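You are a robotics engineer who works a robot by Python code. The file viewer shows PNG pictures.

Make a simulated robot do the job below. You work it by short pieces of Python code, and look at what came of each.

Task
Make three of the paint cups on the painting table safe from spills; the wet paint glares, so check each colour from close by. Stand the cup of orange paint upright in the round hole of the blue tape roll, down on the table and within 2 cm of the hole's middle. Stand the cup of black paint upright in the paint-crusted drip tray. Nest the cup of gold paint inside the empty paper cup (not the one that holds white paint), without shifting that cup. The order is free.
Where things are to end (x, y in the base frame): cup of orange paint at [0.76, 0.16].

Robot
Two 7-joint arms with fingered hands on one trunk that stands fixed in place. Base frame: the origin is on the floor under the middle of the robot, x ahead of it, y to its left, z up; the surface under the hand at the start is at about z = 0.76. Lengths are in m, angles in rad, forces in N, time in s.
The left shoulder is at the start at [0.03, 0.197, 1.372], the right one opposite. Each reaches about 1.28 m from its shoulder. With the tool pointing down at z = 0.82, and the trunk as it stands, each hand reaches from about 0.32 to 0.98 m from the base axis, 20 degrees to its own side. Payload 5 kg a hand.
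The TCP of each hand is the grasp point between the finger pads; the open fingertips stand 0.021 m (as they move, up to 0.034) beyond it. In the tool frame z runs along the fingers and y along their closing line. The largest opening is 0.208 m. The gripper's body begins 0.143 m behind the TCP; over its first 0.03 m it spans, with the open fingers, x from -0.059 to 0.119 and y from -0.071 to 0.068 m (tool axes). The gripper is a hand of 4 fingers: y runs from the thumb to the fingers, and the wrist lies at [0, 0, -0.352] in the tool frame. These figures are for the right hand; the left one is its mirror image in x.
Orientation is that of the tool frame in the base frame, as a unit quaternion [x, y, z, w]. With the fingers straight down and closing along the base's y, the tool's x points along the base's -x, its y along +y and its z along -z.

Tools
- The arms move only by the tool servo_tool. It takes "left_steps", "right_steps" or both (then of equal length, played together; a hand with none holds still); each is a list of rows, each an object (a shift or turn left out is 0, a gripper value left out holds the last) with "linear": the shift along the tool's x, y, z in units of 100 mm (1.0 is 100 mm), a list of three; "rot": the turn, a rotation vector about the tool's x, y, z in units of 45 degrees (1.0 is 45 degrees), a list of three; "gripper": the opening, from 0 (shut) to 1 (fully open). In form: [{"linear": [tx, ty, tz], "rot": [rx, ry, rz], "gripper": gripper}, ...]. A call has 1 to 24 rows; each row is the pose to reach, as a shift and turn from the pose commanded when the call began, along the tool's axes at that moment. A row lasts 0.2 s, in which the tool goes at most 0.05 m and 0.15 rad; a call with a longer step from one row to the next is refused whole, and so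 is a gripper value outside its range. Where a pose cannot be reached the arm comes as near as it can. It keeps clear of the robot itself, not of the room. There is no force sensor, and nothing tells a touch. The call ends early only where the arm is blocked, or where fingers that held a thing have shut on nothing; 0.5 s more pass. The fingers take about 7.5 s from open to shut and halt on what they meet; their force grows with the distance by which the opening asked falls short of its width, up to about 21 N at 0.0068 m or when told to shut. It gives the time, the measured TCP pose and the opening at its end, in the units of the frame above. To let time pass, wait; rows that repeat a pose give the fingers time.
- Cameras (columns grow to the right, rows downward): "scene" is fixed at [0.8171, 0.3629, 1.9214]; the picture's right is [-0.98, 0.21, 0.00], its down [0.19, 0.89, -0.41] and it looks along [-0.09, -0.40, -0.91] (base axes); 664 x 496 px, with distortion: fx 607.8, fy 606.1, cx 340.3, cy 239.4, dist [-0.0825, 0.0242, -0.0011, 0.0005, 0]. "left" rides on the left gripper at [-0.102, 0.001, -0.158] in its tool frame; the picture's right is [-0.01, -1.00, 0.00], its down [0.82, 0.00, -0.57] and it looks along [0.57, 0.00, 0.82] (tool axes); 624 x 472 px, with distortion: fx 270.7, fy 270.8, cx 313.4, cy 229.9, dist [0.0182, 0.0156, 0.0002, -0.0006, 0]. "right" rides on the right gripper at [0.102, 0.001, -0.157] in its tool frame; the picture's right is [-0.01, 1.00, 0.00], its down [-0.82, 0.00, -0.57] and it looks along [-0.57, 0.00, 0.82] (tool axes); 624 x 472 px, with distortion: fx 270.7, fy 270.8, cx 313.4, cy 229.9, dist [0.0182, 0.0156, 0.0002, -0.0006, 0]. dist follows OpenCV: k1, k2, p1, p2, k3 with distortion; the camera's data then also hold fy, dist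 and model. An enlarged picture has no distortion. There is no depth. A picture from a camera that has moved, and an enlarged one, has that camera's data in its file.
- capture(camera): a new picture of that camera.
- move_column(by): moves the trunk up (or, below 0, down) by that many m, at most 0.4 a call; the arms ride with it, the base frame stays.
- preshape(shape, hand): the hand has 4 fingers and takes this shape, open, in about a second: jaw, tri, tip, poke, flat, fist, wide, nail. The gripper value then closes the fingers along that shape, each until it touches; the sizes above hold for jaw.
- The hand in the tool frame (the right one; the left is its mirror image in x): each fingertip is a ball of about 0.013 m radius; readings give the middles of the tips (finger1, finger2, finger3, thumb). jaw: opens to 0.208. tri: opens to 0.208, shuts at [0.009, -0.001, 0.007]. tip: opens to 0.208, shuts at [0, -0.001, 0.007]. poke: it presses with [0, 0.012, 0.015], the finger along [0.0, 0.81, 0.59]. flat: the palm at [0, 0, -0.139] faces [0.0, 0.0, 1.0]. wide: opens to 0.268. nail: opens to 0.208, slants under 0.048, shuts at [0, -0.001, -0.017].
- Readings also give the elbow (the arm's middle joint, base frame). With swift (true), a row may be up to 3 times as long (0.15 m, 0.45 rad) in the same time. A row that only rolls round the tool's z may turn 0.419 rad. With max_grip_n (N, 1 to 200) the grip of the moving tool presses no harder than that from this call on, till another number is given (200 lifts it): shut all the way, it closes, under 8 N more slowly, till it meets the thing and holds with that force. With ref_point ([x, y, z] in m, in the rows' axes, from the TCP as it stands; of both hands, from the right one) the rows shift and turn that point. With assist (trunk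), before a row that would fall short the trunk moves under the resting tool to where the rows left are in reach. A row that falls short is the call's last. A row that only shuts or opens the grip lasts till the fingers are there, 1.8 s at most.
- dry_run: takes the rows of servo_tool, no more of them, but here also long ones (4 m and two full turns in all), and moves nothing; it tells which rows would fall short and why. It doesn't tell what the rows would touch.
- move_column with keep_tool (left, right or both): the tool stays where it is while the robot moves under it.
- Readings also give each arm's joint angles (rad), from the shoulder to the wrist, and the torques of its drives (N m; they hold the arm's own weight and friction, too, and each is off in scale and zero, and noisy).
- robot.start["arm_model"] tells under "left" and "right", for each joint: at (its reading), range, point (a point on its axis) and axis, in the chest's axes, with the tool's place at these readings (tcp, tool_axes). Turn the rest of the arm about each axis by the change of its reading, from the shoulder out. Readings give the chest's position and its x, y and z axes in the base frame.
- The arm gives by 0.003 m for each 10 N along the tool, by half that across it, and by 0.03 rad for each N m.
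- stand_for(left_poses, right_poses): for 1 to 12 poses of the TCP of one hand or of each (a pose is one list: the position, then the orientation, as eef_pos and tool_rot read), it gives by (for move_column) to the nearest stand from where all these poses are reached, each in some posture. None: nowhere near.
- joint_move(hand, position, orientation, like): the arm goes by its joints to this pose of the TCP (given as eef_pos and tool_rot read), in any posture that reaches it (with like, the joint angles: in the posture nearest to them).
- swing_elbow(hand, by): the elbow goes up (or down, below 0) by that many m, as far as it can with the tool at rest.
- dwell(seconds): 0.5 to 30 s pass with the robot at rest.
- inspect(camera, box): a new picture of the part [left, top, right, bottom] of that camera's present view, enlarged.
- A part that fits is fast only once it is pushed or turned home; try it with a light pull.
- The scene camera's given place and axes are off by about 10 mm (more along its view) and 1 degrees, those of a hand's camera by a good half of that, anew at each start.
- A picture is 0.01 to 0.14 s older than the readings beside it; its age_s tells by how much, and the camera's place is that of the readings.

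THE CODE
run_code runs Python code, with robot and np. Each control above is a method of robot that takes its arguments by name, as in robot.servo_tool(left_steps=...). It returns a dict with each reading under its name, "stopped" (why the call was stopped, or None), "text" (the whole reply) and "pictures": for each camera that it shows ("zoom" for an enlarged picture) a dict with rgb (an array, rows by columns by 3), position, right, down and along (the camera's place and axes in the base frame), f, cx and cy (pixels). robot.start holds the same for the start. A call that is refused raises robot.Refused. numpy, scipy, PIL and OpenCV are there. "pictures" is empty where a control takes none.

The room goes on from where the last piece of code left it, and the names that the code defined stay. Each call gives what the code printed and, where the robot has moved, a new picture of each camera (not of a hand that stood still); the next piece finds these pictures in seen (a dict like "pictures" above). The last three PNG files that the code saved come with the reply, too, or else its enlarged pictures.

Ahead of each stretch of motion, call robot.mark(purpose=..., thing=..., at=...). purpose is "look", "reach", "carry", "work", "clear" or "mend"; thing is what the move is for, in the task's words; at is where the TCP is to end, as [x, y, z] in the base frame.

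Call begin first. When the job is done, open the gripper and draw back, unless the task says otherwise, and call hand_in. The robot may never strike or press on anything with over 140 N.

Request:
begin()

```text
The code runs in /workdir/runs/start0.
t: 0.0
left_eef_pos: [0.6118, 0.2267, 1.1186]
left_tool_rot: [0.001, 1.0, 0.0, 0.001]
left_grip_width: 0.208
left_shape: jaw
left_fingertips: [[-0.0365, 0.1167, 0.0085], [-0.0001, 0.1162, 0.0083], [0.0376, 0.1166, 0.0074], [-0.0004, -0.1196, 0.0058]]
left_joint angles: [-0.178, 0.469, -0.204, 1.955, -0.38, 0.757, 1.85]
left_joint torques: [-11.13, -41.11, 7.82, -22.53, -0.1, 0.26, -0.2]
left_elbow: [0.2819, 0.3031, 1.7665]
right_eef_pos: [0.6561, -0.2547, 1.0551]
right_tool_rot: [0.0, 1.0, 0.0, -0.001]
right_grip_width: 0.2079
right_shape: jaw
right_fingertips: [[0.0368, 0.1156, 0.0089], [0.0002, 0.1155, 0.0093], [-0.0374, 0.1162, 0.0091], [0.0002, -0.1191, 0.006]]
right_joint angles: [-0.056, 0.609, -0.159, 1.847, -0.405, 0.703, -1.332]
right_joint torques: [-14.93, -41.5, 3.85, -13.64, -0.17, 0.01, -0.01]
right_elbow: [0.3396, -0.3127, 1.72]
trunk travel left (down, up): [-0.224, 0.266]
chest position: [0.0059, 0.0007, 1.3702]
chest axes: [[1.0, 0.0004, -0.0039], [-0.0004, 1.0, 0.0], [0.0039, 0.0, 1.0]]
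at 0 s; pictures: scene, right, left
```

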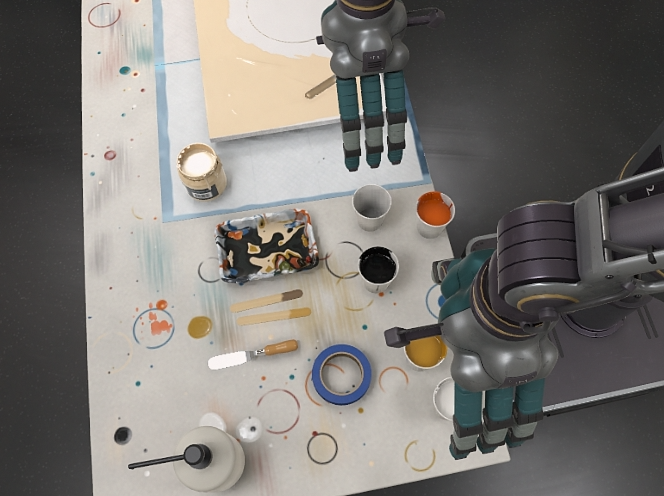

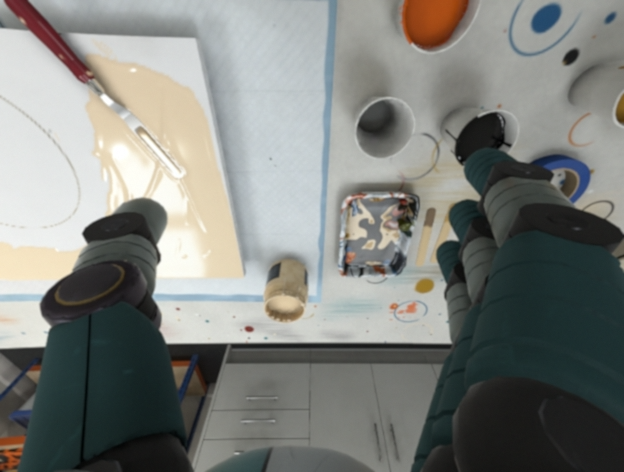

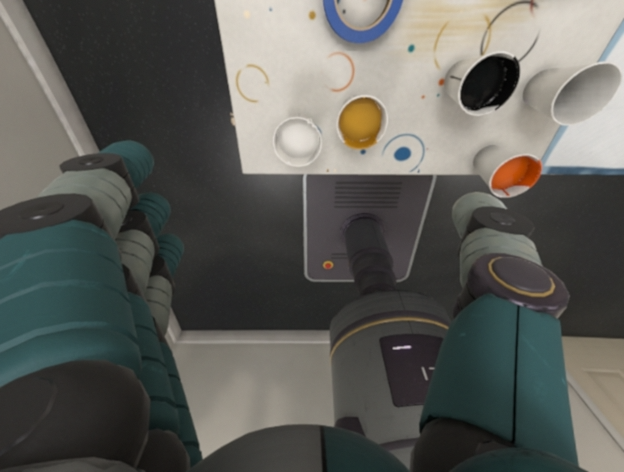

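```python
import numpy as np, cv2
from PIL import Image
S=robot.start
print(S.keys())
for k,p in S['pictures'].items():
    print(k,{a:(b if a!='rgb' else b.shape) for a,b in p.items()})
print(S['arm_model'])
z1=robot.inspect(camera='scene',box=[300,160,480,300])
z2=robot.inspect(camera='scene',box=[300,300,480,440])
z3=robot.inspect(camera='scene',box=[180,180,340,300])
for z in (z1,z2,z3):
    print({a:(b if a!='rgb' else b.shape) for a,b in z['pictures']['zoom'].items()})
```

```text
dict_keys(['stopped', 'text', 't', 'left_eef_pos', 'left_tool_rot', 'left_grip_width', 'left_shape', 'left_fingertips', 'left_joint angles', 'left_joint torques', 'left_elbow', 'right_eef_pos', 'right_tool_rot', 'right_grip_width', 'right_shape', 'right_fingertips', 'right_joint angles', 'right_joint torques', 'right_elbow', 'trunk travel left (down, up)', 'chest position', 'chest axes', 'pictures', 'arm_model'])
scene {'position': array([0.8171, 0.3629, 1.9214]), 'right': array([-0.9774,  0.2112,  0.    ]), 'down': array([ 0.1929,  0.8928, -0.407 ]), 'along': array([-0.086 , -0.3978, -0.9134]), 'f': 607.8, 'cx': 340.3, 'cy': 239.4, 'fy': 606.1, 'dist': array([-0.0825,  0.0242, -0.0011,  0.0005,  0.    ]), 'model': 'radial', 'age_s': 0.099, 'rgb': (496, 664, 3)}
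right {'position': array([ 0.5544, -0.254 ,  1.2121]), 'right': array([3.2e-03, 1.0e+00, 5.0e-04]), 'down': array([ 0.8211, -0.003 ,  0.5708]), 'along': array([ 0.5708, -0.0014, -0.8211]), 'f': 270.7, 'cx': 313.4, 'cy': 229.9, 'fy': 270.8, 'dist': array([ 0.0182,  0.0156,  0.0002, -0.0006,  0.    ]), 'model': 'radial', 'age_s': 0.099, 'rgb': (472, 624, 3)}
left {'position': array([0.7146, 0.2277, 1.2754]), 'right': array([ 0.003 , -1.    , -0.0013]), 'down': array([-0.8197, -0.0031,  0.5728]), 'along': array([-5.728e-01, -6.000e-04, -8.197e-01]), 'f': 270.7, 'cx': 313.4, 'cy': 229.9, 'fy': 270.8, 'dist': array([ 0.0182,  0.0156,  0.0002, -0.0006,  0.    ]), 'model': 'radial', 'age_s': 0.12, 'rgb': (472, 624, 3)}
{'left': {'at': [-0.17855, 0.46949, -0.20333, 1.95547, -0.38083, 0.75765, 1.85005], 'range': [[-2.25147, 2.25147], [-1.46608, 2.05949], [-2.56563, 2.56563], [0.03491, 2.56563], [-2.86234, 2.86234], [-2.00713, 2.00713], [-3.00197, 3.00197]], 'point': [[0.0253, 0.1359, -0.1654], [0.0246, 0.1969, 0.0018], [0.088, 0.23, 0.1263], [0.2746, 0.3023, 0.3982], [0.4008, 0.283, 0.3239], [0.6008, 0.2262, 0.1072], [0.6013, 0.2262, 0.0372]], 'axis': [[-0.0037, 0.3429, 0.9394], [0.1789, 0.9244, -0.3368], [-0.4418, -0.2304, -0.867], [-0.0024, 0.9668, -0.2557], [-0.6658, 0.1892, 0.7217], [0.2752, 0.9614, 0.0018], [-0.007, 0.0002, 1.0]], 'slides': [False, False, False, False, False, False, False], 'tcp': [0.6033, 0.2261, -0.245], 'tool_axes': [[-1.0, -0.0004, -0.007], [-0.0004, 1.0, -0.0002], [0.007, -0.0002, -1.0]]}, 'right': {'at': [-0.05637, 0.60947, -0.15848, 1.84621, -0.40527, 0.70424, -1.33221], 'range': [[-2.25147, 2.25147], [-1.46608, 2.05949], [-2.56563, 2.56563], [0.03491, 2.56563], [-2.86234, 2.86234], [-2.00713, 2.00713], [-3.00197, 3.00197]], 'point': [[0.0253, -0.1358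, -0.1654], [0.0246, -0.1968, 0.0018], [0.1062, -0.2329, 0.1143], [0.3318, -0.313, 0.3523], [0.4546, -0.3007, 0.2711], [0.6451, -0.2546, 0.0435], [0.6455, -0.2546, -0.0265]], 'axis': [[0.0037, 0.3429, -0.9394], [-0.0577, 0.9379, 0.3421], [0.5684, -0.2509, 0.7836], [0.0725, 0.9639, 0.256], [0.6342, 0.1536, -0.7578], [-0.2368, 0.9716, -0.0013], [0.0068, 0.0003, -1.0]], 'slides': [False, False, False, False, False, False, False], 'tcp': [0.6474, -0.2545, -0.3086], 'tool_axes': [[-1.0, -0.0006, -0.0068], [-0.0006, 1.0, 0.0003], [0.0068, 0.0003, -1.0]]}}
{'position': array([0.8171, 0.3629, 1.9214]), 'right': array([-0.9774,  0.2112,  0.    ]), 'down': array([ 0.1929,  0.8928, -0.407 ]), 'along': array([-0.086 , -0.3978, -0.9134]), 'f': 2145.3, 'cx': 155.3, 'cy': 282.2, 'age_s': 0.099, 'rgb': (498, 664, 3)}
{'position': array([0.8171, 0.3629, 1.9214]), 'right': array([-0.9774,  0.2112,  0.    ]), 'down': array([ 0.1929,  0.8928, -0.407 ]), 'along': array([-0.086 , -0.3978, -0.9134]), 'f': 2114.2, 'cx': 156.5, 'cy': -211.8, 'age_s': 0.099, 'rgb': (498, 664, 3)}
{'position': array([0.8171, 0.3629, 1.9214]), 'right': array([-0.9774,  0.2112,  0.    ]), 'down': array([ 0.1929,  0.8928, -0.407 ]), 'along': array([-0.086 , -0.3978, -0.9134]), 'f': 2497.7, 'cx': 664.1, 'cy': 246.0, 'age_s': 0.099, 'rgb': (498, 664, 3)}
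at 0 s; pictures: 002_zoom.png, 003_zoom.png, 004_zoom.png
```

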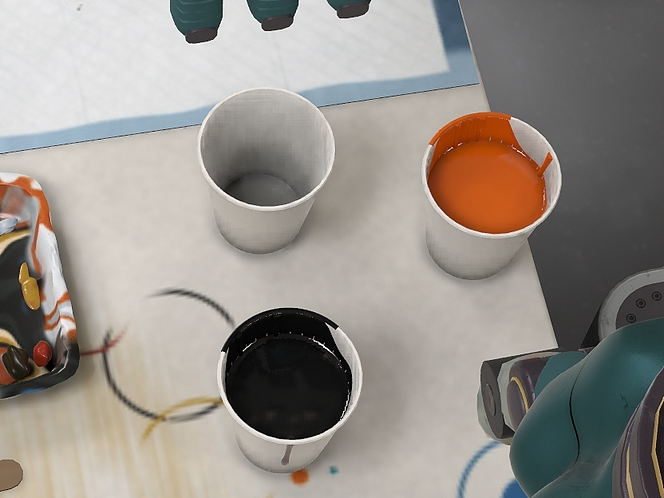

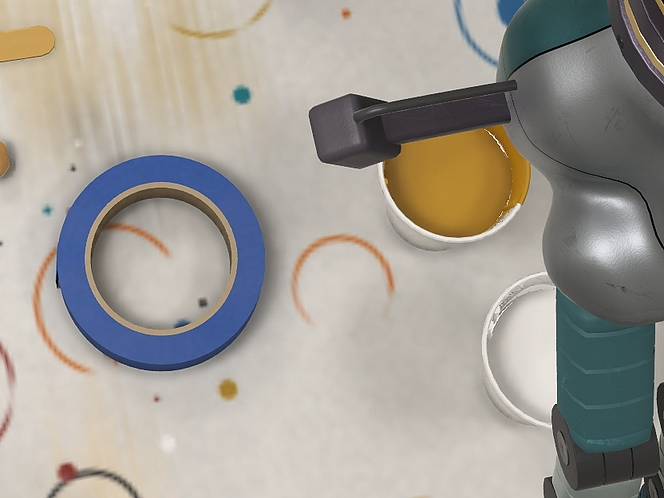

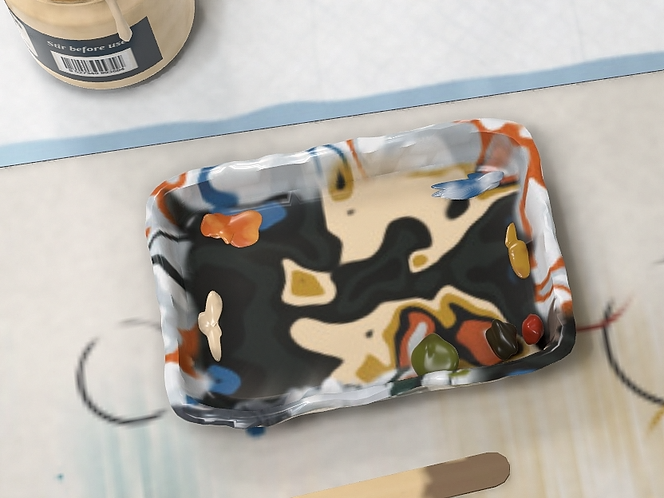

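```python
Z={'s1':z1['pictures']['zoom'],'s2':z2['pictures']['zoom'],'s3':z3['pictures']['zoom']}
Z['l1']=robot.inspect(camera='left',box=[424,40,624,210])['pictures']['zoom']
Z['l2']=robot.inspect(camera='left',box=[240,0,440,180])['pictures']['zoom']
Z['r1']=robot.inspect(camera='right',box=[330,0,560,180])['pictures']['zoom']
for k in ('l1','l2','r1'):
    print(k,{a:(b if a!='rgb' else b.shape) for a,b in Z[k].items()})
```

```text
l1 {'position': array([0.7146, 0.2277, 1.2754]), 'right': array([ 0.003 , -1.    , -0.0013]), 'down': array([-0.8197, -0.0031,  0.5728]), 'along': array([-5.728e-01, -6.000e-04, -8.197e-01]), 'f': 761.4, 'cx': -259.8, 'cy': 524.7, 'age_s': 0.12, 'rgb': (471, 624, 3)}
l2 {'position': array([0.7146, 0.2277, 1.2754]), 'right': array([ 0.003 , -1.    , -0.0013]), 'down': array([-0.8197, -0.0031,  0.5728]), 'along': array([-5.728e-01, -6.000e-04, -8.197e-01]), 'f': 726.1, 'cx': 241.1, 'cy': 604.3, 'age_s': 0.12, 'rgb': (471, 624, 3)}
r1 {'position': array([ 0.5544, -0.254 ,  1.2121]), 'right': array([3.2e-03, 1.0e+00, 5.0e-04]), 'down': array([ 0.8211, -0.003 ,  0.5708]), 'along': array([ 0.5708, -0.0014, -0.8211]), 'f': 722.1, 'cx': -31.1, 'cy': 601.0, 'age_s': 0.099, 'rgb': (471, 624, 3)}
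at 0 s; pictures: 005_zoom.png, 006_zoom.png, 007_zoom.png
```

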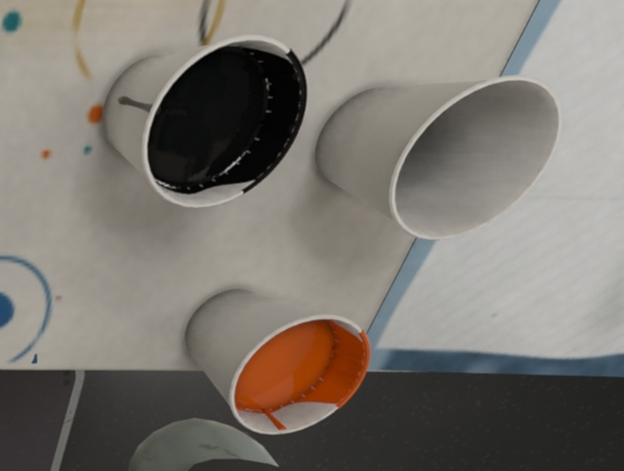

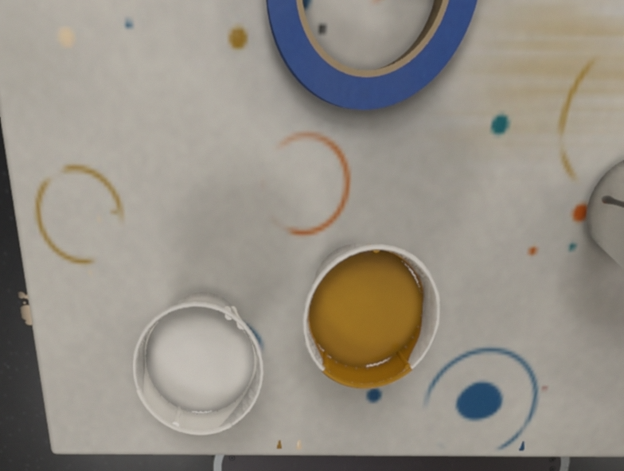

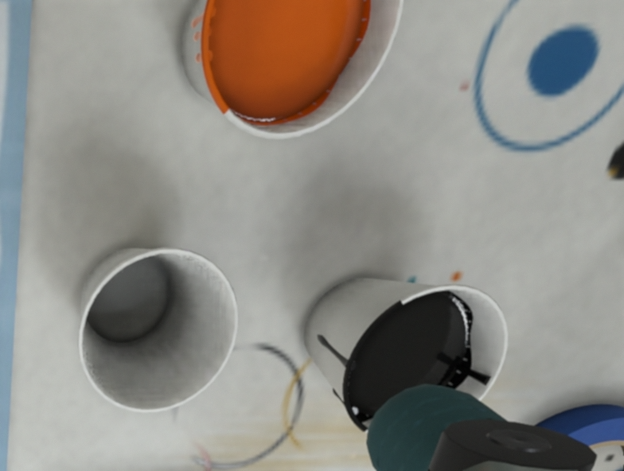

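```python
from scipy.spatial.transform import Rotation as Rot
from scipy.optimize import least_squares
def camR(p): 
    R=np.array([p['right'],p['down'],p['along']]).T
    u,s,vt=np.linalg.svd(R); return u@vt
def norm_pts(p,uv):
    uv=np.atleast_2d(np.array(uv,float))
    K=np.array([[p['f'],0,p['cx']],[0,p.get('fy',p['f']),p['cy']],[0,0,1]])
    d=np.array(p['dist']) if 'dist' in p else np.zeros(5)
    return cv2.undistortPoints(uv.reshape(-1,1,2),K,d).reshape(-1,2)
def rays(p,uv):
    n=norm_pts(p,uv); d=np.c_[n,np.ones(len(n))]@camR(p).T
    return np.array(p['position'],float),d/np.linalg.norm(d,axis=1,keepdims=True)
def onz(p,uv,z):
    o,d=rays(p,uv); return o+d*((z-o[2])/d[:,2])[:,None]
def proj(p,X):
    X=np.atleast_2d(np.array(X,float)); c=(X-p['position'])@camR(p)
    K=np.array([[p['f'],0,p['cx']],[0,p.get('fy',p['f']),p['cy']],[0,0,1]])
    d=np.array(p['dist']) if 'dist' in p else np.zeros(5)
    return cv2.projectPoints(c.reshape(-1,1,3),np.zeros(3),np.zeros(3),K,d)[0].reshape(-1,2)
def tri(obs):
    A=np.zeros((3,3));b=np.zeros(3);L=[]
    for p,uv in obs:
        o,d=rays(p,uv);d=d[0];M=np.eye(3)-np.outer(d,d);A+=M;b+=M@o;L.append((o,M))
    X=np.linalg.solve(A,b); return X,[round(float(np.linalg.norm(M@(X-o))),4) for o,M in L]
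np.set_printoptions(precision=4,suppress=True,linewidth=160)
print('empty',tri([(Z['s1'],(266.5,149)),(Z['l1'],(475,157)),(Z['r1'],(158,329))]))
print('black',tri([(Z['s1'],(289.5,376)),(Z['l1'],(225,121)),(Z['r1'],(425,365))]))
print('orange',tri([(Z['s1'],(491.5,175)),(Z['l1'],(299,374))]))
print('gold',tri([(Z['s2'],(454,170)),(Z['l2'],(371,316))]))
print('orange dot',tri([(Z['s1'],(299,477)),(Z['l1'],(95,114)),(Z['l2'],(580,213))]))
print('teal dot',tri([(Z['s1'],(334,469)),(Z['l1'],(87,150)),(Z['r1'],(412,279))]))
print('teal2',tri([(Z['s2'],(241,94)),(Z['l2'],(500,124))]))
print('olive',tri([(Z['s2'],(228,389)),(Z['l2'],(238,38))]))
print('tape',onz(Z['s2'],[(161,259),(57,259),(265,259),(91,259),(231,259)],0.785))
for k in Z: Image.fromarray(Z[k]['rgb']).save(f'/tmp/{k}.jpg')
for k,p in S['pictures'].items():
    im=Image.fromarray(p['rgb']); im.resize((im.width*2,im.height*2),Image.BICUBIC).save(f'start_{k}.png')
```

```text
empty (array([ 0.6434, -0.1628,  0.8447]), [0.011, 0.0093, 0.0042])
black (array([ 0.6614, -0.0259,  0.8467]), [0.0102, 0.0097, 0.0033])
orange (array([ 0.5002, -0.1581,  0.7846]), [0.0002, 0.0002])
gold (array([0.6485, 0.1782, 1.0151]), [0.0068, 0.0068])
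orange dot (array([ 0.629 , -0.0716,  0.5512]), [0.0052, 0.0028, 0.0024])
teal dot (array([0.6367, 0.0037, 0.761 ]), [0.0107, 0.011, 0.0044])
teal2 (array([0.6961, 0.0386, 0.6715]), [0.0105, 0.0105])
olive (array([0.7436, 0.2246, 0.8428]), [0.0081, 0.0081])
tape [[0.7661 0.1382 0.785 ]
 [0.8205 0.1264 0.785 ]
 [0.7116 0.1499 0.785 ]
 [0.8027 0.1303 0.785 ]
 [0.7294 0.1461 0.785 ]]
at 0 s; pictures: start_scene.png, start_right.png, start_left.png
```

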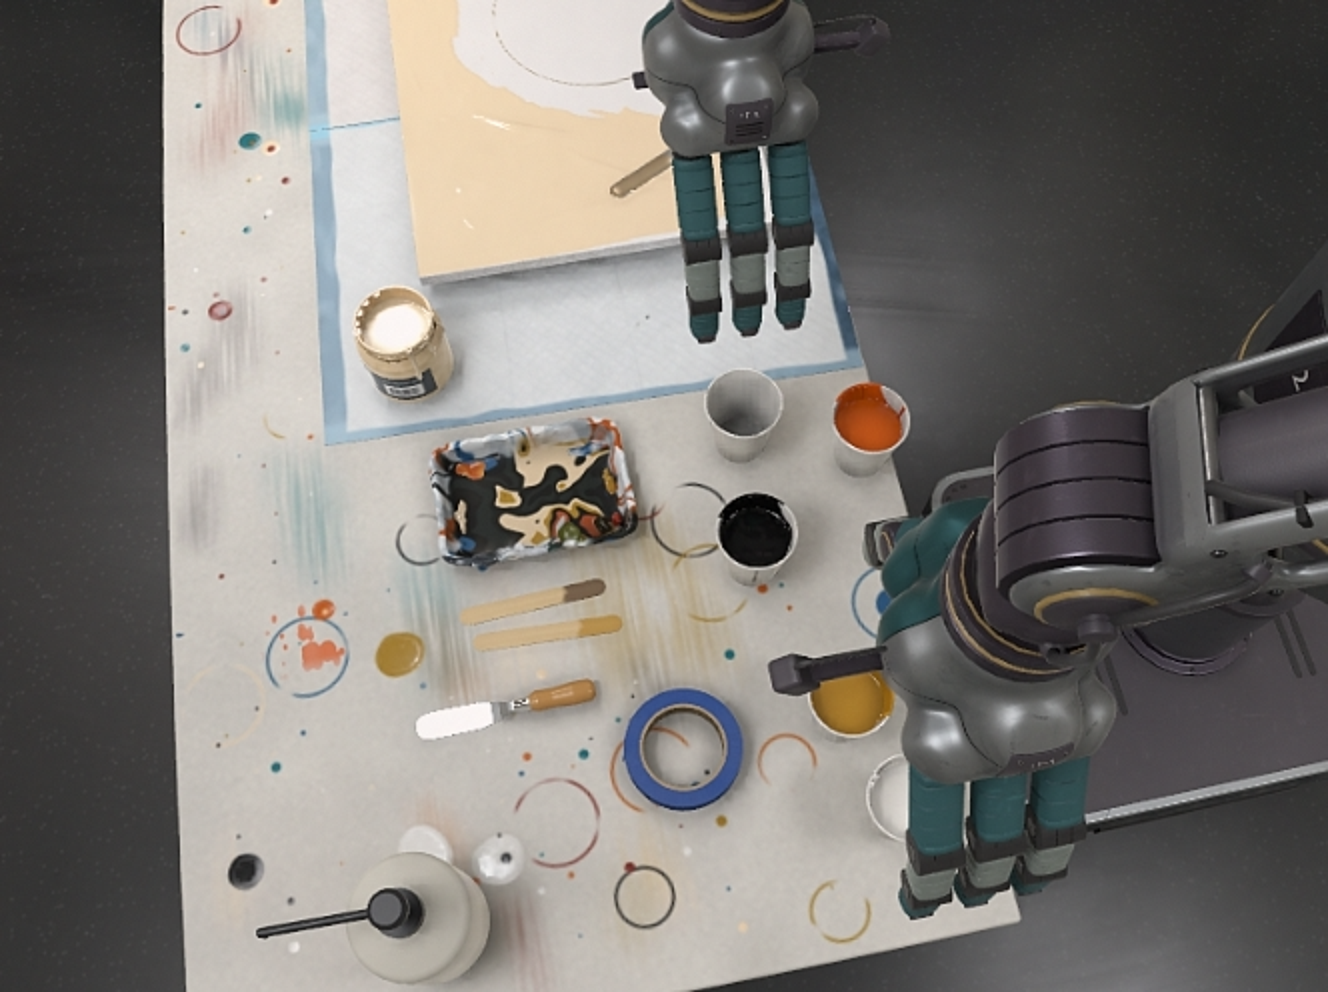

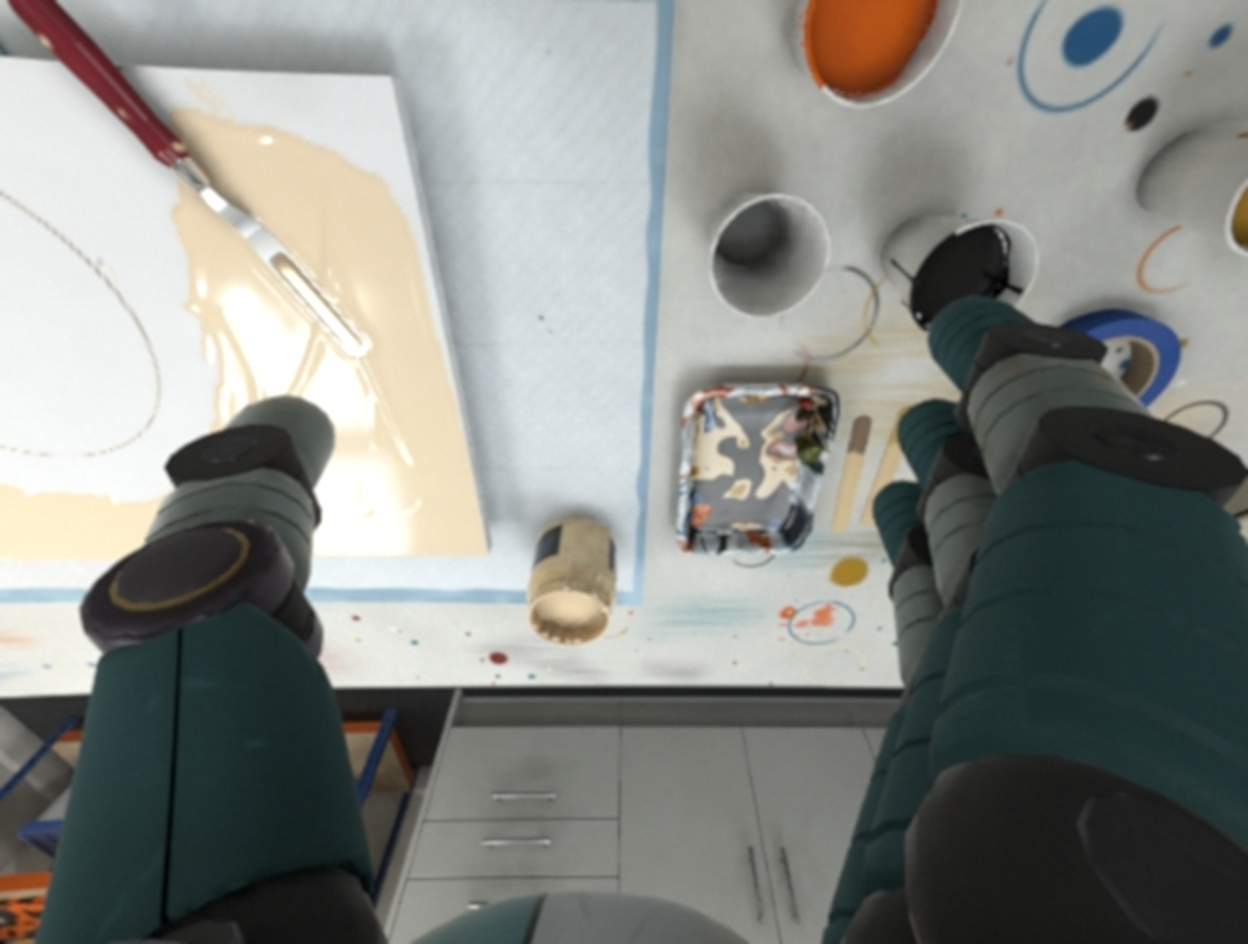

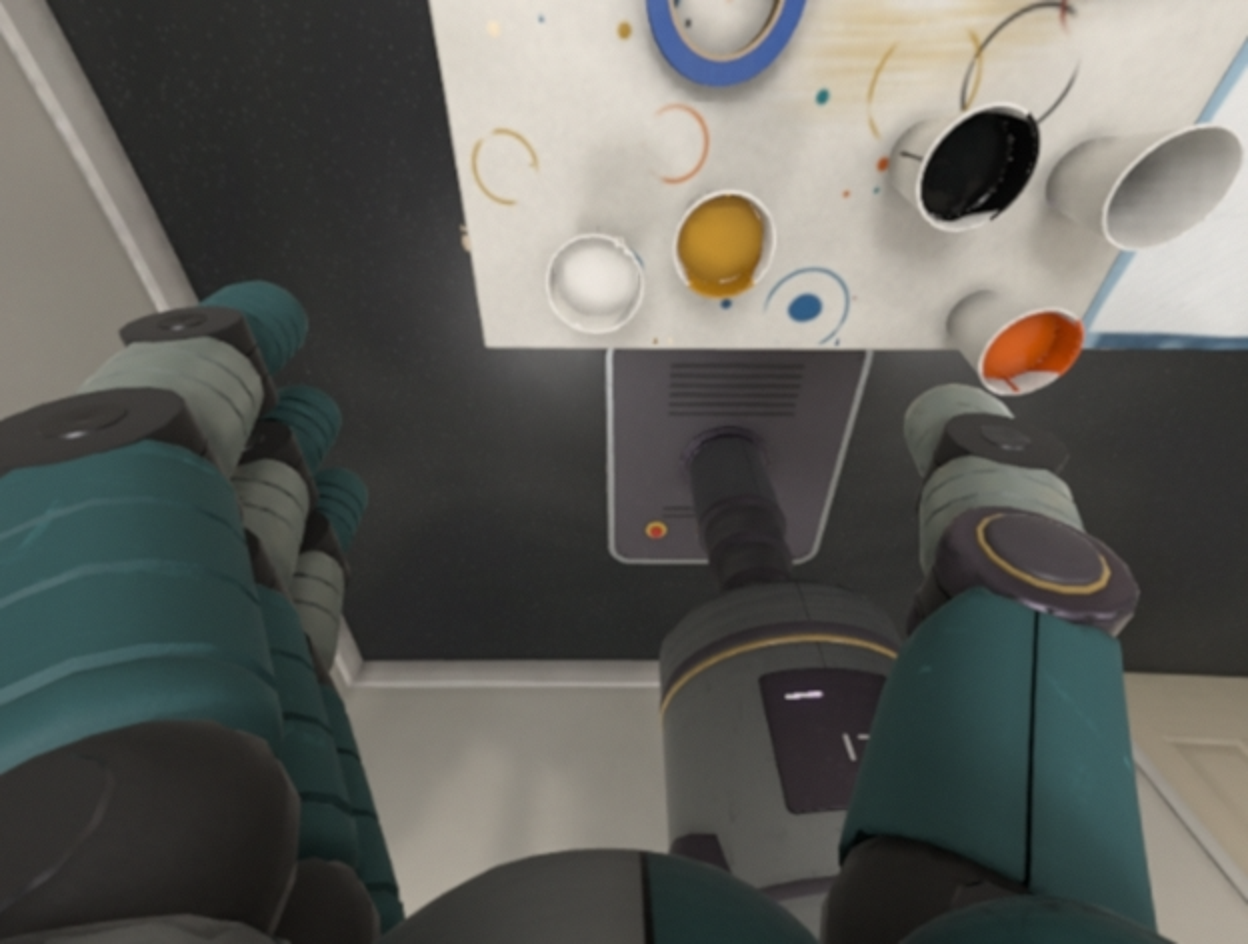

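```python
P0=S['pictures']
def blob(p,uv,r=5):
    im=p['rgb'].astype(float); u,v=uv
    for it in range(3):
        x0,y0=int(round(u)),int(round(v))
        ys,xs=np.mgrid[max(y0-r,0):min(y0+r+1,im.shape[0]),max(x0-r,0):min(x0+r+1,im.shape[1])]
        w=im[ys,xs]; d=np.hypot(xs-u,ys-v)
        bg=np.median(w[(d>r-1.2)&(d<=r+.5)],axis=0)
        df=np.linalg.norm(w-bg,axis=2)*(d<=r-0.5)
        df=np.clip(df-0.4*df.max(),0,0.3*df.max())
        u,v=(df*xs).sum()/df.sum(),(df*ys).sum()/df.sum()
    return np.array([u,v])
F={
'teal2':dict(scene=(729,654,5),left=(822,96,7)),
'olive':dict(scene=(721,821,5),left=(624,30,7)),
'osmall':dict(scene=(789,607,4),left=(846,193,4),right=(999,212,4)),
'tealdot':dict(scene=(781,583,3),left=(876,190,4)),
'bsmall':dict(scene=(728,888,4),left=(541,19,4)),
'cream':dict(scene=(714,927,5),left=(494,29,6)),
'bigblue':dict(left=(804,307,12),right=(1092,36,19)),
'bdot':dict(left=(726,303,4),right=(1220,36,9)),
'goldblob':dict(scene=(399,654,16),right=(848,571,12)),
'red':dict(scene=(220,310,9),right=(498,657,7)),
'paddot':dict(scene=(646,316,3),right=(541,317,4)),
'teal3':dict(scene=(185,347,4),right=(531,676,4)),
'teal4':dict(scene=(246,230,4),right=(414,642,4)),
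'red2':dict(scene=(285,180,4),right=(355,618,4)),
'corner':dict(scene=(1020,921,0),left=(486,347,0)),
'padcorner':dict(scene=(327,443,0),right=(643,603,0)),
'padcorner2':dict(scene=(863,366,0),left=(1073,350,0)),
}
del F['padcorner2']
PO=[] # (feature, camera, picture, uv, sigma)
for n,o in F.items():
    s=n
    for c,(u,v,r) in o.items():
        uv=(np.array([u,v])-0.5)/2
        if r: uv=blob(P0[c],uv,r)
        PO.append((n,c,P0[c],uv,0.5 if r else 1.0))
        s+=f' {c} {uv.round(1)} {onz(P0[c],uv,0.76)[0,:2]}'
    print(s)
```

```text
teal2 scene [364.4 326.8] [0.7013 0.0519] left [410.8  48. ] [0.7022 0.0758]
olive scene [360.2 409.9] [0.7454 0.2074] left [311.9  14.9] [0.742  0.2305]
osmall scene [394.5 303.5] [0.6316 0.0176] left [422.8  96.5] [0.6342 0.0404] right [498.8 105.8] [0.6396 0.0285]
tealdot scene [390.4 292. ] [ 0.6337 -0.0078] left [438.   94.7] [0.6368 0.0153]
bsmall scene [363.8 443.8] [0.7526 0.2687] left [270.2   9.2] [0.7479 0.2915]
cream scene [356.7 461.9] [0.7724 0.2971] left [246.4  13.6] [0.7426 0.327 ]
bigblue left [402.1 153.5] [0.5352 0.0563] right [545.6  17.7] [0.5391 0.0437]
bdot left [362.6 151.2] [0.5398 0.1331] right [609.8  17.8] [0.5439 0.1208]
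goldblob scene [199.1 326.5] [ 1.0209 -0.0169] right [424.3 285.3] [1.0289 0.0066]
red scene [109.1 155.4] [ 1.175  -0.4568] right [248.7 328.6] [ 1.1933 -0.4308]
paddot scene [323.2 158.2] [ 0.703  -0.3451] right [270.3 158.4] [ 0.7191 -0.3283]
teal3 scene [ 92.3 173.6] [ 1.2149 -0.4172] right [265.3 337.6] [ 1.2347 -0.3902]
teal4 scene [122.5 114.5] [ 1.1379 -0.5637] right [206.9 320.7] [ 1.1581 -0.5356]
red2 scene [142.   89.9] [ 1.0876 -0.6253] right [177.5 308.6] [ 1.1088 -0.5979]
corner scene [509.8 460.2] [0.4989 0.3557] left [242.8 173.2] [0.4937 0.3706]
padcorner scene [163.2 221.2] [ 1.0685 -0.2643] right [321.2 301.2] [ 1.0847 -0.2359]
at 0 s; pictures: none, as the robot has not moved
```

```python
PO=[o for o in PO if o[0] not in('cream','corner')]
from scipy.ndimage import map_coordinates, gaussian_filter
CAL={'scene':np.zeros(6),'left':np.zeros(6),'right':np.zeros(6)}
def corr(p,c,cal=None):
    k=(cal or CAL)[c]; R=camR(p); q=dict(p)
    q['position']=np.array(p['position'])+R@k[:3]; R2=R@Rot.from_rotvec(k[3:]).as_matrix()
    q['right'],q['down'],q['along']=R2.T; return q
def circ(c,n=72):
    a=np.linspace(0,2*np.pi,n,endpoint=False); return np.c_[c[0]+c[3]*np.cos(a),c[1]+c[3]*np.sin(a),np.full(n,c[2])]
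# circle observations: (name, cam, picture, uv array, sigma px)
CO=[
('empty','scene',Z['s1'],[(198,148),(335,149),(264,87),(268,211),(217,105),(314,103),(220,194),(317,192)],1.5),
('empty','left',Z['l1'],[(390,198),(432,239),(560,118),(517,76),(408,143),(458,96),(540,176),(490,222)],2),
('empty','right',Z['r1'],[(79,340),(238,318),(168,248),(148,411),(101,281),(219,269),(98,390),(214,380)],2),
('black','scene',Z['s1'],[(217,376),(362,377),(287,307),(291,444),(238,424),(342,424),(337,325),(236,328)],1.5),
('black','left',Z['l1'],[(143,150),(195,207),(307,92),(252,35),(168,82),(283,156),(244,193),(291,50)],2),
('black','right',Z['r1'],[(508,340),(452,285),(343,388),(402,301),(495,390)],2),
('orange','scene',Z['s1'],[(421,171),(562,178),(487,112),(495,238),(442,127),(541,130),(443,220),(545,220)],1.5),
('orange','left',Z['l1'],[(229,398),(272,434),(370,348),(328,315),(338,406),(259,343)],2),
('orange','right',Z['r1'],[(201,45),(279,138),(403,0),(224,114),(366,85)],2),
('gold','scene',Z['s2'],[(377,168),(456,243),(530,172),(400,221),(508,220)],1.5),
('gold','left',Z['l2'],[(303,317),(440,312),(376,244),(366,388),(324,368),(413,369)],2),
('white','left',Z['l2'],[(133,368),(264,371),(197,305),(199,435)],2),
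('white','scene',Z['s2'],[(481,345),(544,271),(550,429),(505,405),(500,294)],1.5),
('tapeo','scene',Z['s2'],[(57,259),(265,259),(161,154),(161,363)],1.5),
('tapei','scene',Z['s2'],[(91,259),(231,259),(161,188),(161,329)],1.5),
('tapei','left',Z['l2'],[(364,70),(303,3),(441,10)],2),
('tapeo','left',Z['l2'],[(362,109),(267,0),(477,0)],2),
]
C={'empty':[0.643,-0.16,0.85,0.037],'black':[0.66,-0.02,0.85,0.037],'orange':[0.52,-0.11,0.85,0.037],'gold':[0.6,0.15,0.85,0.037],'white':[0.56,0.25,0.85,0.037],'tapeo':[0.76,0.16,0.785,0.055],'tapei':[0.76,0.16,0.785,0.038]}
FX={}
ZT=[0.76]
def ba(verbose=True):
    fn=sorted({o[0] for o in PO}); cn=sorted({o[0] for o in CO}); cams=['scene','left','right']
    for n,c,p,uv,s in PO:
        if n not in FX: FX[n]=onz(corr(p,c),uv,ZT[0])[0,:2]
    x0=np.r_[np.concatenate([CAL[c] for c in cams]),ZT[0],np.concatenate([FX[n] for n in fn]),np.concatenate([C[n] for n in cn])]
    po=[(fn.index(n),cams.index(c),np.array(p['position']),camR(p),norm_pts(p,uv)[0],s/p['f']) for n,c,p,uv,s in PO]
    co=[(cn.index(n),cams.index(c),np.array(p['position']),camR(p),norm_pts(p,uv),s/p['f']) for n,c,p,uv,s in CO]
    sg=np.r_[[.008,.008,.014,.012,.012,.012],[.004,.004,.006,.007,.007,.007]*2]
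    def res(x):
        K=x[:18].reshape(3,6); RK=Rot.from_rotvec(K[:,3:]).as_matrix(); zt=x[18]
        f=x[19:19+2*len(fn)].reshape(-1,2); cc=x[19+2*len(fn):].reshape(-1,4)
        r=[x[:18]/sg,[(zt-0.76)/0.004]]
        for i,j,o,R,n,s in po:
            q=(np.r_[f[i],zt]-o-R@K[j,:3])@(R@RK[j]); r.append((q[:2]/q[2]-n)/s)
        for i,j,o,R,n,s in co:
            o2=o+R@K[j,:3]; R2=R@RK[j]; c=cc[i]
            def g(nn):
                d=np.c_[nn,np.ones(len(nn))]@R2.T; X=o2+d*((c[2]-o2[2])/d[:,2])[:,None]
                return np.hypot(X[:,0]-c[0],X[:,1]-c[1])-c[3]
            g0=g(n); gr=np.hypot(g(n+[1e-4,0])-g0,g(n+[0,1e-4])-g0)/1e-4
            r.append(g0/gr/s)
        r.append(extra(dict(zip(cn,cc)),zt))
        return np.concatenate(r)
    sol=least_squares(res,x0,loss='soft_l1',f_scale=2,x_scale=0.005); x=sol.x
    sd=np.sqrt(np.diag(np.linalg.pinv(sol.jac.T@sol.jac)))
    for j,c in enumerate(cams):
        CAL[c]=x[6*j:6*j+6]
        if verbose: print(c,CAL[c],'sd',sd[6*j:6*j+6])
    ZT[0]=x[18]; print('zt',x[18],sd[18],'rms',np.sqrt(np.mean(sol.fun**2)),'max',np.abs(sol.fun).max())
    for i,n in enumerate(fn): FX[n]=x[19+2*i:21+2*i]
    b=19+2*len(fn)
    for i,n in enumerate(cn):
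        C[n]=x[b+4*i:b+4*i+4]; print(n,C[n],'sd',sd[b+4*i:b+4*i+4])
    for k,o in enumerate(PO):
        e=sol.fun[19+2*k:21+2*k]
        if np.abs(e).max()>2.5: print('  bad',k,o[0],o[1],e)
def extra(c,zt):
    r=[(c['tapei'][0]-0.76)/0.004,(c['tapei'][1]-0.16)/0.004]+list((c['tapei'][:3]-c['tapeo'][:3])/0.0005)
    for n in ('orange','gold','white'): r+=[(c[n][2]-c['black'][2])/0.003,(c[n][3]-c['black'][3])/0.001]
    return r
ba()
```

```text
scene [ 0.0056  0.0022 -0.0065 -0.0126 -0.0051 -0.0228] sd [0.0055 0.0053 0.0077 0.0045 0.0048 0.0045]
left [ 0.0019  0.0005 -0.0037 -0.0043  0.0022  0.0021] sd [0.003  0.003  0.0035 0.0049 0.0045 0.0043]
right [ 0.0048 -0.0028 -0.0036  0.0063 -0.     -0.0001] sd [0.0038 0.0031 0.0035 0.003  0.0043 0.0041]
zt 0.758387229339792 0.0035391473255788246 rms 0.5124968506415318 max 1.9074590397050073
black [ 0.6597 -0.0198  0.8474  0.0391] sd [0.0029 0.0029 0.0032 0.0004]
empty [ 0.643  -0.1564  0.8466  0.0388] sd [0.0031 0.0033 0.0032 0.0004]
gold [0.6103 0.1505 0.8463 0.0392] sd [0.003  0.0029 0.0043 0.0005]
orange [ 0.5222 -0.117   0.8458  0.0395] sd [0.0033 0.0032 0.0033 0.0004]
tapei [0.7641 0.1564 0.7855 0.0377] sd [0.003  0.0029 0.0082 0.0005]
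tapeo [0.7642 0.1564 0.7855 0.0557] sd [0.003  0.0029 0.0082 0.0007]
white [0.5801 0.2503 0.8468 0.039 ] sd [0.0032 0.0032 0.0041 0.0005]
at 0 s; pictures: none, as the robot has not moved
```

```python
def overlay(p,c,items,name,scale=2):
    im=cv2.resize(np.ascontiguousarray(p['rgb']),None,fx=scale,fy=scale,interpolation=cv2.INTER_CUBIC); q=corr(p,c)
    for pts,col in items:
        pts=np.atleast_2d(pts); pts=pts[((pts-q['position'])@q['along'])>0.02]
        if len(pts)==0: continue
        for u in proj(q,pts):
            if np.abs(u).max()<5000: cv2.circle(im,tuple(int(round(a)) for a in (u+0.5)*scale-0.5),1,col,-1)
    Image.fromarray(im).save(name)
def cupitems(names):
    it=[]
    for n in names:
        c=C[n]; it.append((circ(c),(0,255,0)))
        if not n.startswith('tape'): it.append((circ([c[0],c[1],ZT[0],0.027]),(255,0,255)))
    return it
s1=corr(Z['s1'],'scene'); s3=corr(Z['s3'],'scene'); r0=corr(P0['right'],'right')
for n,uv in (('empty',[(258,253),(230,244),(290,243)]),('orange',[(473,279),(440,267),(505,266)]),('black',[(282,473),(250,459)])):
    print(n,np.linalg.norm(onz(s1,uv,ZT[0])[:,:2]-C[n][:2],axis=1))
for z in (0.81,0.815,0.82,0.825,0.83):
    print(z,np.linalg.norm(onz(s1,[(482,141),(545,190)],z)[:,:2]-C['orange'][:2],axis=1),np.linalg.norm(onz(s1,[(285,335),(351,390)],z)[:,:2]-C['black'][:2],axis=1))
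Z['r2']=robot.inspect(camera='right',box=[315,180,445,285])['pictures']['zoom']
print(onz(s3,[(146,185),(525,115),(582,360),(175,432)],0.783))
print('blobs',onz(s3,[(232,228),(211,325),(467,185),(517,250),(435,354),(502,338),(533,329),(360,280)],0.765))
overlay(Z['s1'],'scene',cupitems(['empty','black','orange']),'a.png')
Image.fromarray(Z['r2']['rgb']).resize((1248,942)).save('b.png')
overlay(Z['s3'],'scene',[(circ([0.862,-0.098,0.763,0.027]),(0,255,0))],'c.png')
```

```text
empty [0.0257 0.0265 0.0264]
orange [0.0265 0.0266 0.0268]
black [0.026  0.0247]
0.81 [0.039  0.0373] [0.0382 0.0371]
0.815 [0.0364 0.0359] [0.0362 0.0364]
0.82 [0.0338 0.0346] [0.0342 0.0358]
0.825 [0.0313 0.0335] [0.0322 0.0352]
0.83 [0.0288 0.0326] [0.0302 0.0348]
[[ 0.9645 -0.1954  0.783 ]
 [ 0.7706 -0.1985  0.783 ]
 [ 0.7656 -0.0617  0.783 ]
 [ 0.965  -0.062   0.783 ]]
blobs [[ 0.9267 -0.1721  0.765 ]
 [ 0.9434 -0.1215  0.765 ]
 [ 0.8058 -0.1736  0.765 ]
 [ 0.7866 -0.1332  0.765 ]
 [ 0.836  -0.0853  0.765 ]
 [ 0.8019 -0.0875  0.765 ]
 [ 0.7859 -0.0894  0.765 ]
 [ 0.8669 -0.1317  0.765 ]]
at 0 s; pictures: a.png, b.png, c.png
```

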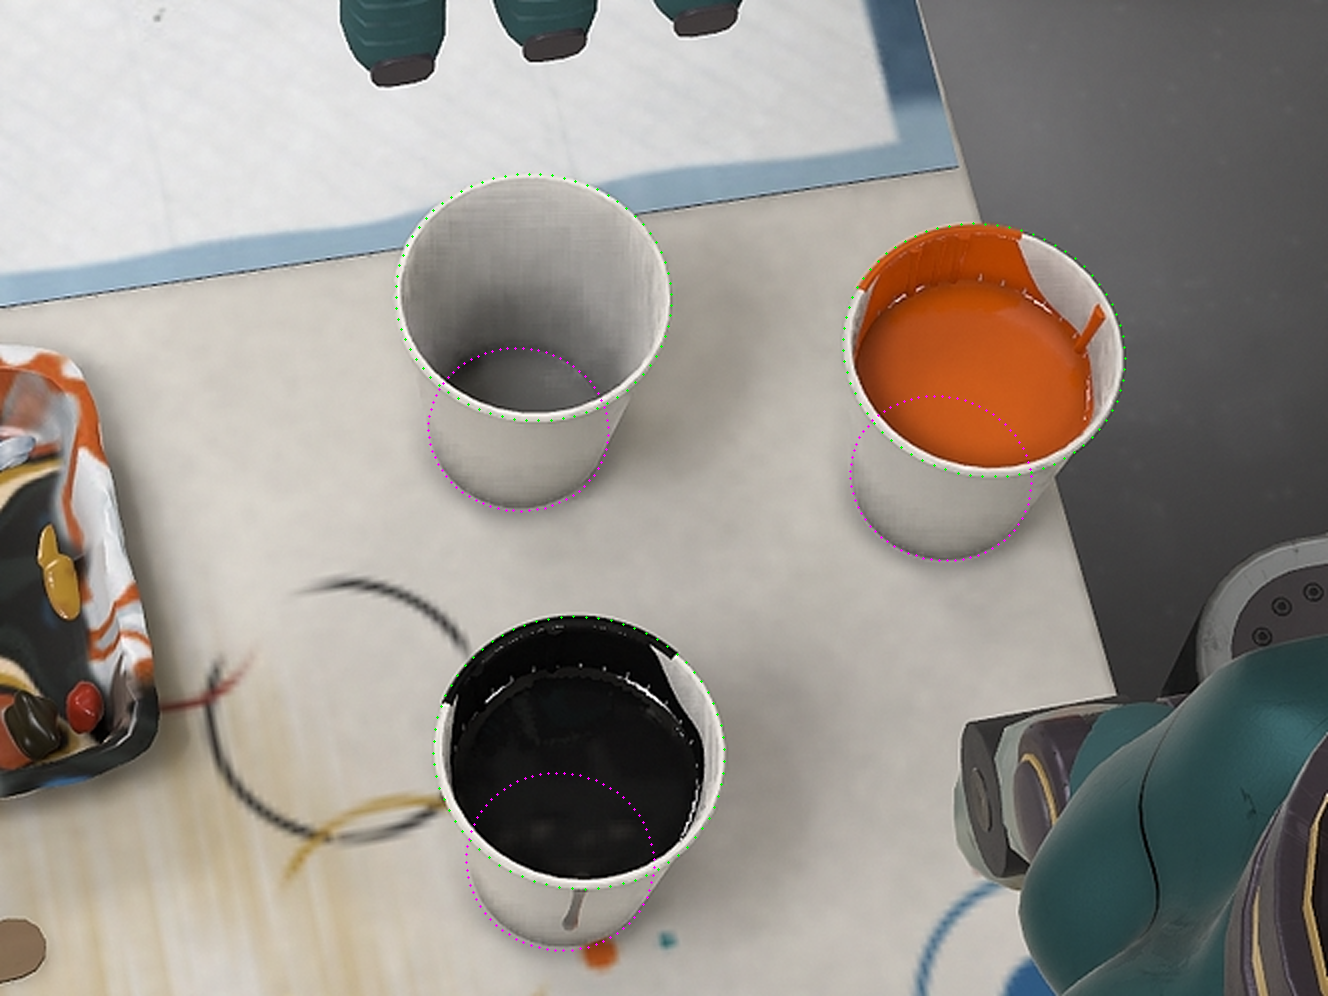

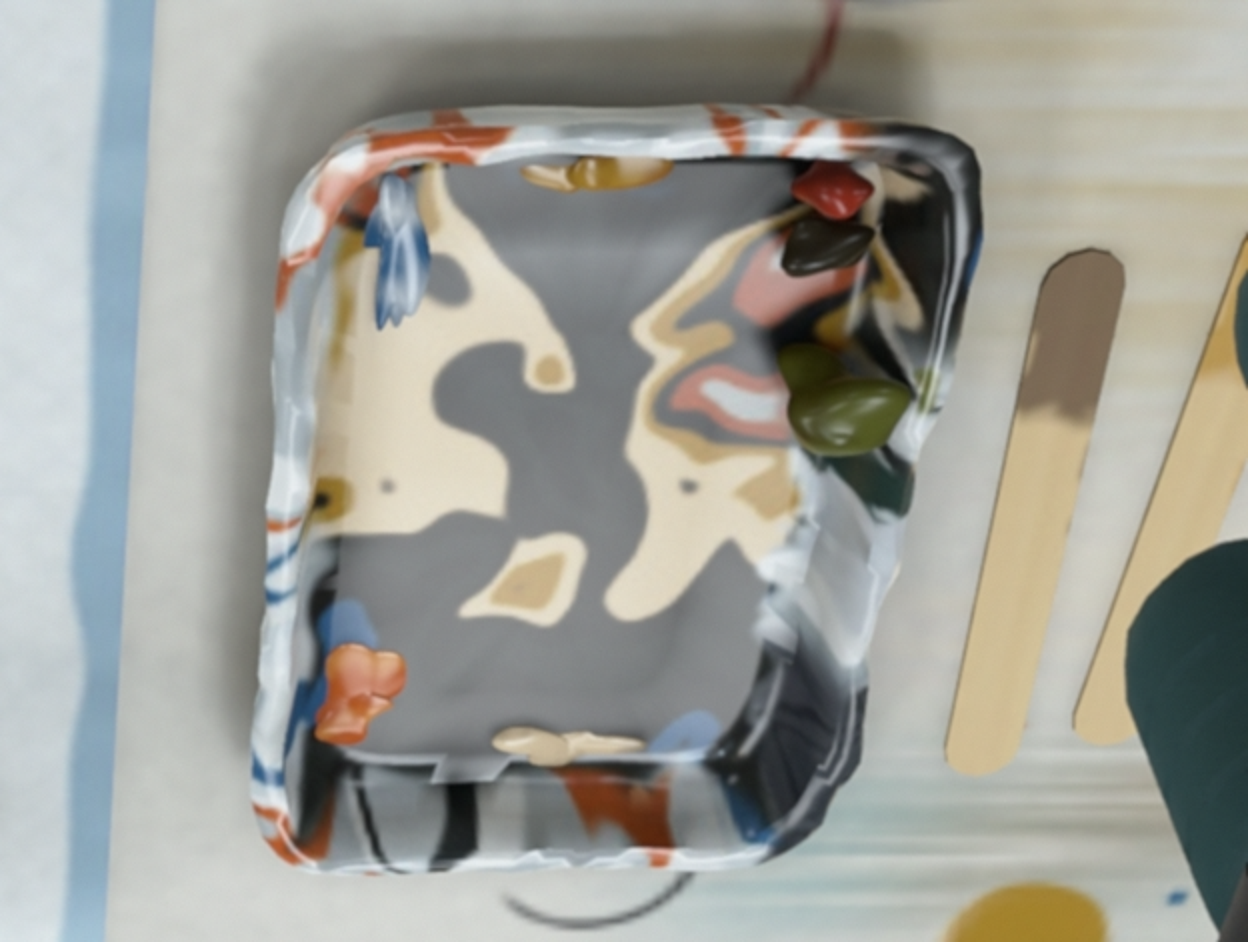

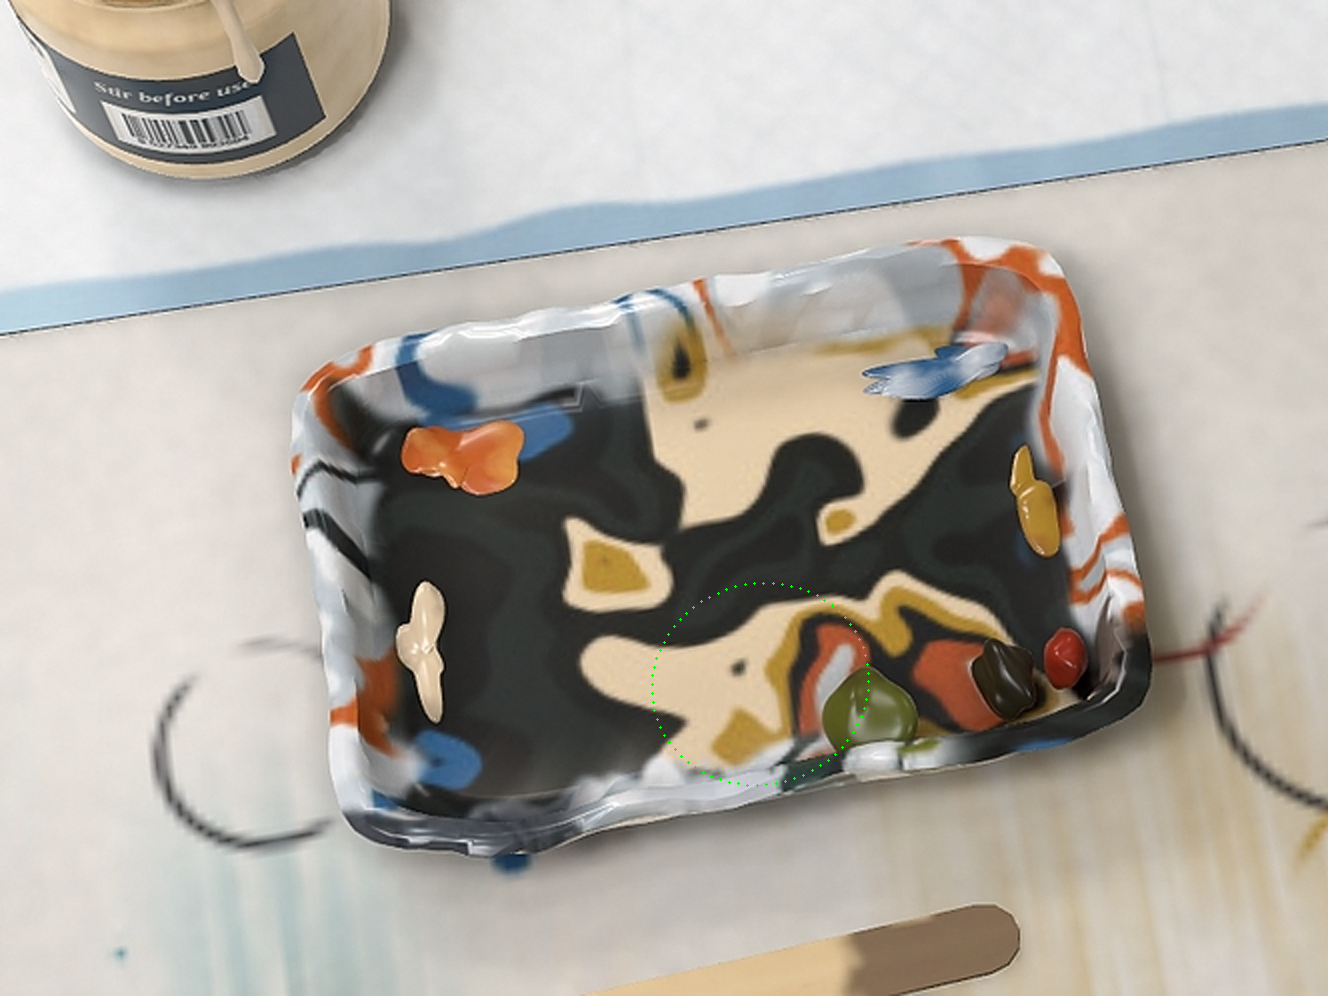

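```python
r2=corr(Z['r2'],'right')
h=lambda a:(np.array(a)-0.5)/2
for a,b in (((701,424),(387,486)),((739,667),(689,486)),((839,521),(549,372)),((602,561),(520,588))):
    print(tri([(s3,h(a)),(r2,h(b))]))
print('rim',tri([(s3,h((700,283))),(r2,h((275,526)))]),tri([(s3,h((340,716))),(r2,h((660,862)))]))
from scipy.interpolate import CubicSpline, PchipInterpolator
R0=Rot.from_quat([0,1,0,0])
def Ryaw(y): return Rot.from_euler('z',y,degrees=True)*R0
CMD={hd:dict(p=np.array(S[hd+'_eef_pos']),R=Rot.from_quat(S[hd+'_tool_rot']),g=1.0) for hd in('left','right')}
def rounded(pts,r):
    pts=[np.array(p,float) for p in pts]; out=[pts[0]]
    for i in range(1,len(pts)-1):
        a,b,c=pts[i-1:i+2]; la,lc=np.linalg.norm(a-b),np.linalg.norm(c-b)
        ri=r[i-1] if np.ndim(r) else r
        p0=b+(a-b)/la*min(ri,la*(1 if i==1 else .5)); p2=b+(c-b)/lc*min(ri,lc*(1 if i==len(pts)-2 else .5))
        for t in np.linspace(0,1,15): out.append((1-t)**2*p0+2*t*(1-t)*b+t*t*p2)
    out.append(pts[-1]); return np.array(out)
def ease(n):
    t=np.linspace(0,1,401); v=np.minimum(1,np.minimum(t,1-t)/0.35); v=v*v*(3-2*v); s=np.cumsum(v); s=(s-s[0])/(s[-1]-s[0])
    return np.interp(np.arange(1,n+1)/n,t,s)
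def plan(hd,wps,n,yaw=None,g=None,r=0.04,R=None):
    c=CMD[hd]; path=rounded([c['p']]+list(wps),r); L=np.r_[0,np.cumsum(np.linalg.norm(np.diff(path,axis=0),axis=1))]
    Rt=R if R is not None else (c['R'] if yaw is None else Ryaw(yaw)); rv=(c['R'].inv()*Rt).as_rotvec(); rows=[]
    for s in ease(n):
        p=np.array([np.interp(s*L[-1],L,path[:,k]) for k in range(3)])
        row=dict(linear=(c['R'].inv().apply(p-c['p'])*10).tolist(),rot=(rv*s/(np.pi/4)).tolist())
        if g is not None: row['gripper']=float(g)
        rows.append(row)
    return rows,dict(p=path[-1],R=Rt,g=c['g'] if g is None else g)
def show(o,hd):
    print(hd,'t',o['t'],'stopped',o['stopped'],'pos',o[hd+'_eef_pos'],'cmd',CMD[hd]['p'],'roterr',(Rot.from_quat(o[hd+'_tool_rot'])*CMD[hd]['R'].inv()).as_rotvec(),'w',o[hd+'_grip_width'])
    print(' tips',o[hd+'_fingertips']); print(' q',o[hd+'_joint angles'],'tau',o[hd+'_joint torques'])
LOG=[]
def go(plans,**kw):
    o=robot.servo_tool(**{hd+'_steps':pl[0] for hd,pl in plans.items()},**kw); LOG.append(o)
    for hd,pl in plans.items(): CMD[hd]=pl[1]; show(o,hd)
    if o['stopped']: print(o['text'])
    return o
pl=plan('right',[[0.659,-0.06,0.95],[0.6597,-0.0198,0.915]],20,yaw=40,g=0.51,r=0.05)
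print(robot.dry_run(right_steps=pl[0])['text'])
pl2=plan('right',[[0.6597,-0.0198,0.915],[0.66,-0.02,0.85],[0.66,-0.02,0.92],[0.867,-0.131,0.92],[0.867,-0.131,0.85]],24,yaw=40,r=0.01)
print(robot.dry_run(right_steps=pl2[0])['text'])
```

```text
(array([ 0.8666, -0.1692,  0.767 ]), [0.0003, 0.0003])
(array([ 0.8665, -0.1015,  0.7675]), [0.0002, 0.0002])
(array([ 0.8363, -0.1363,  0.7669]), [0.0004, 0.0004])
(array([ 0.896 , -0.1363,  0.7669]), [0.0001, 0.0001])
rim (array([ 0.8602, -0.1968,  0.7908]), [0.0002, 0.0002]) (array([ 0.9626, -0.0987,  0.788 ]), [0.0002, 0.0002])
every row is in reach
right fingertips at the last pose, as now bent (base frame): [[0.555, 0.045, 0.907], [0.584, 0.069, 0.907], [0.612, 0.093, 0.907], [0.735, -0.111, 0.91]]
every row is in reach
right fingertips at the last pose, as now bent (base frame): [[0.763, -0.066, 0.842], [0.791, -0.042, 0.842], [0.82, -0.018, 0.842], [0.942, -0.222, 0.846]]
at 0 s; pictures: scene
```

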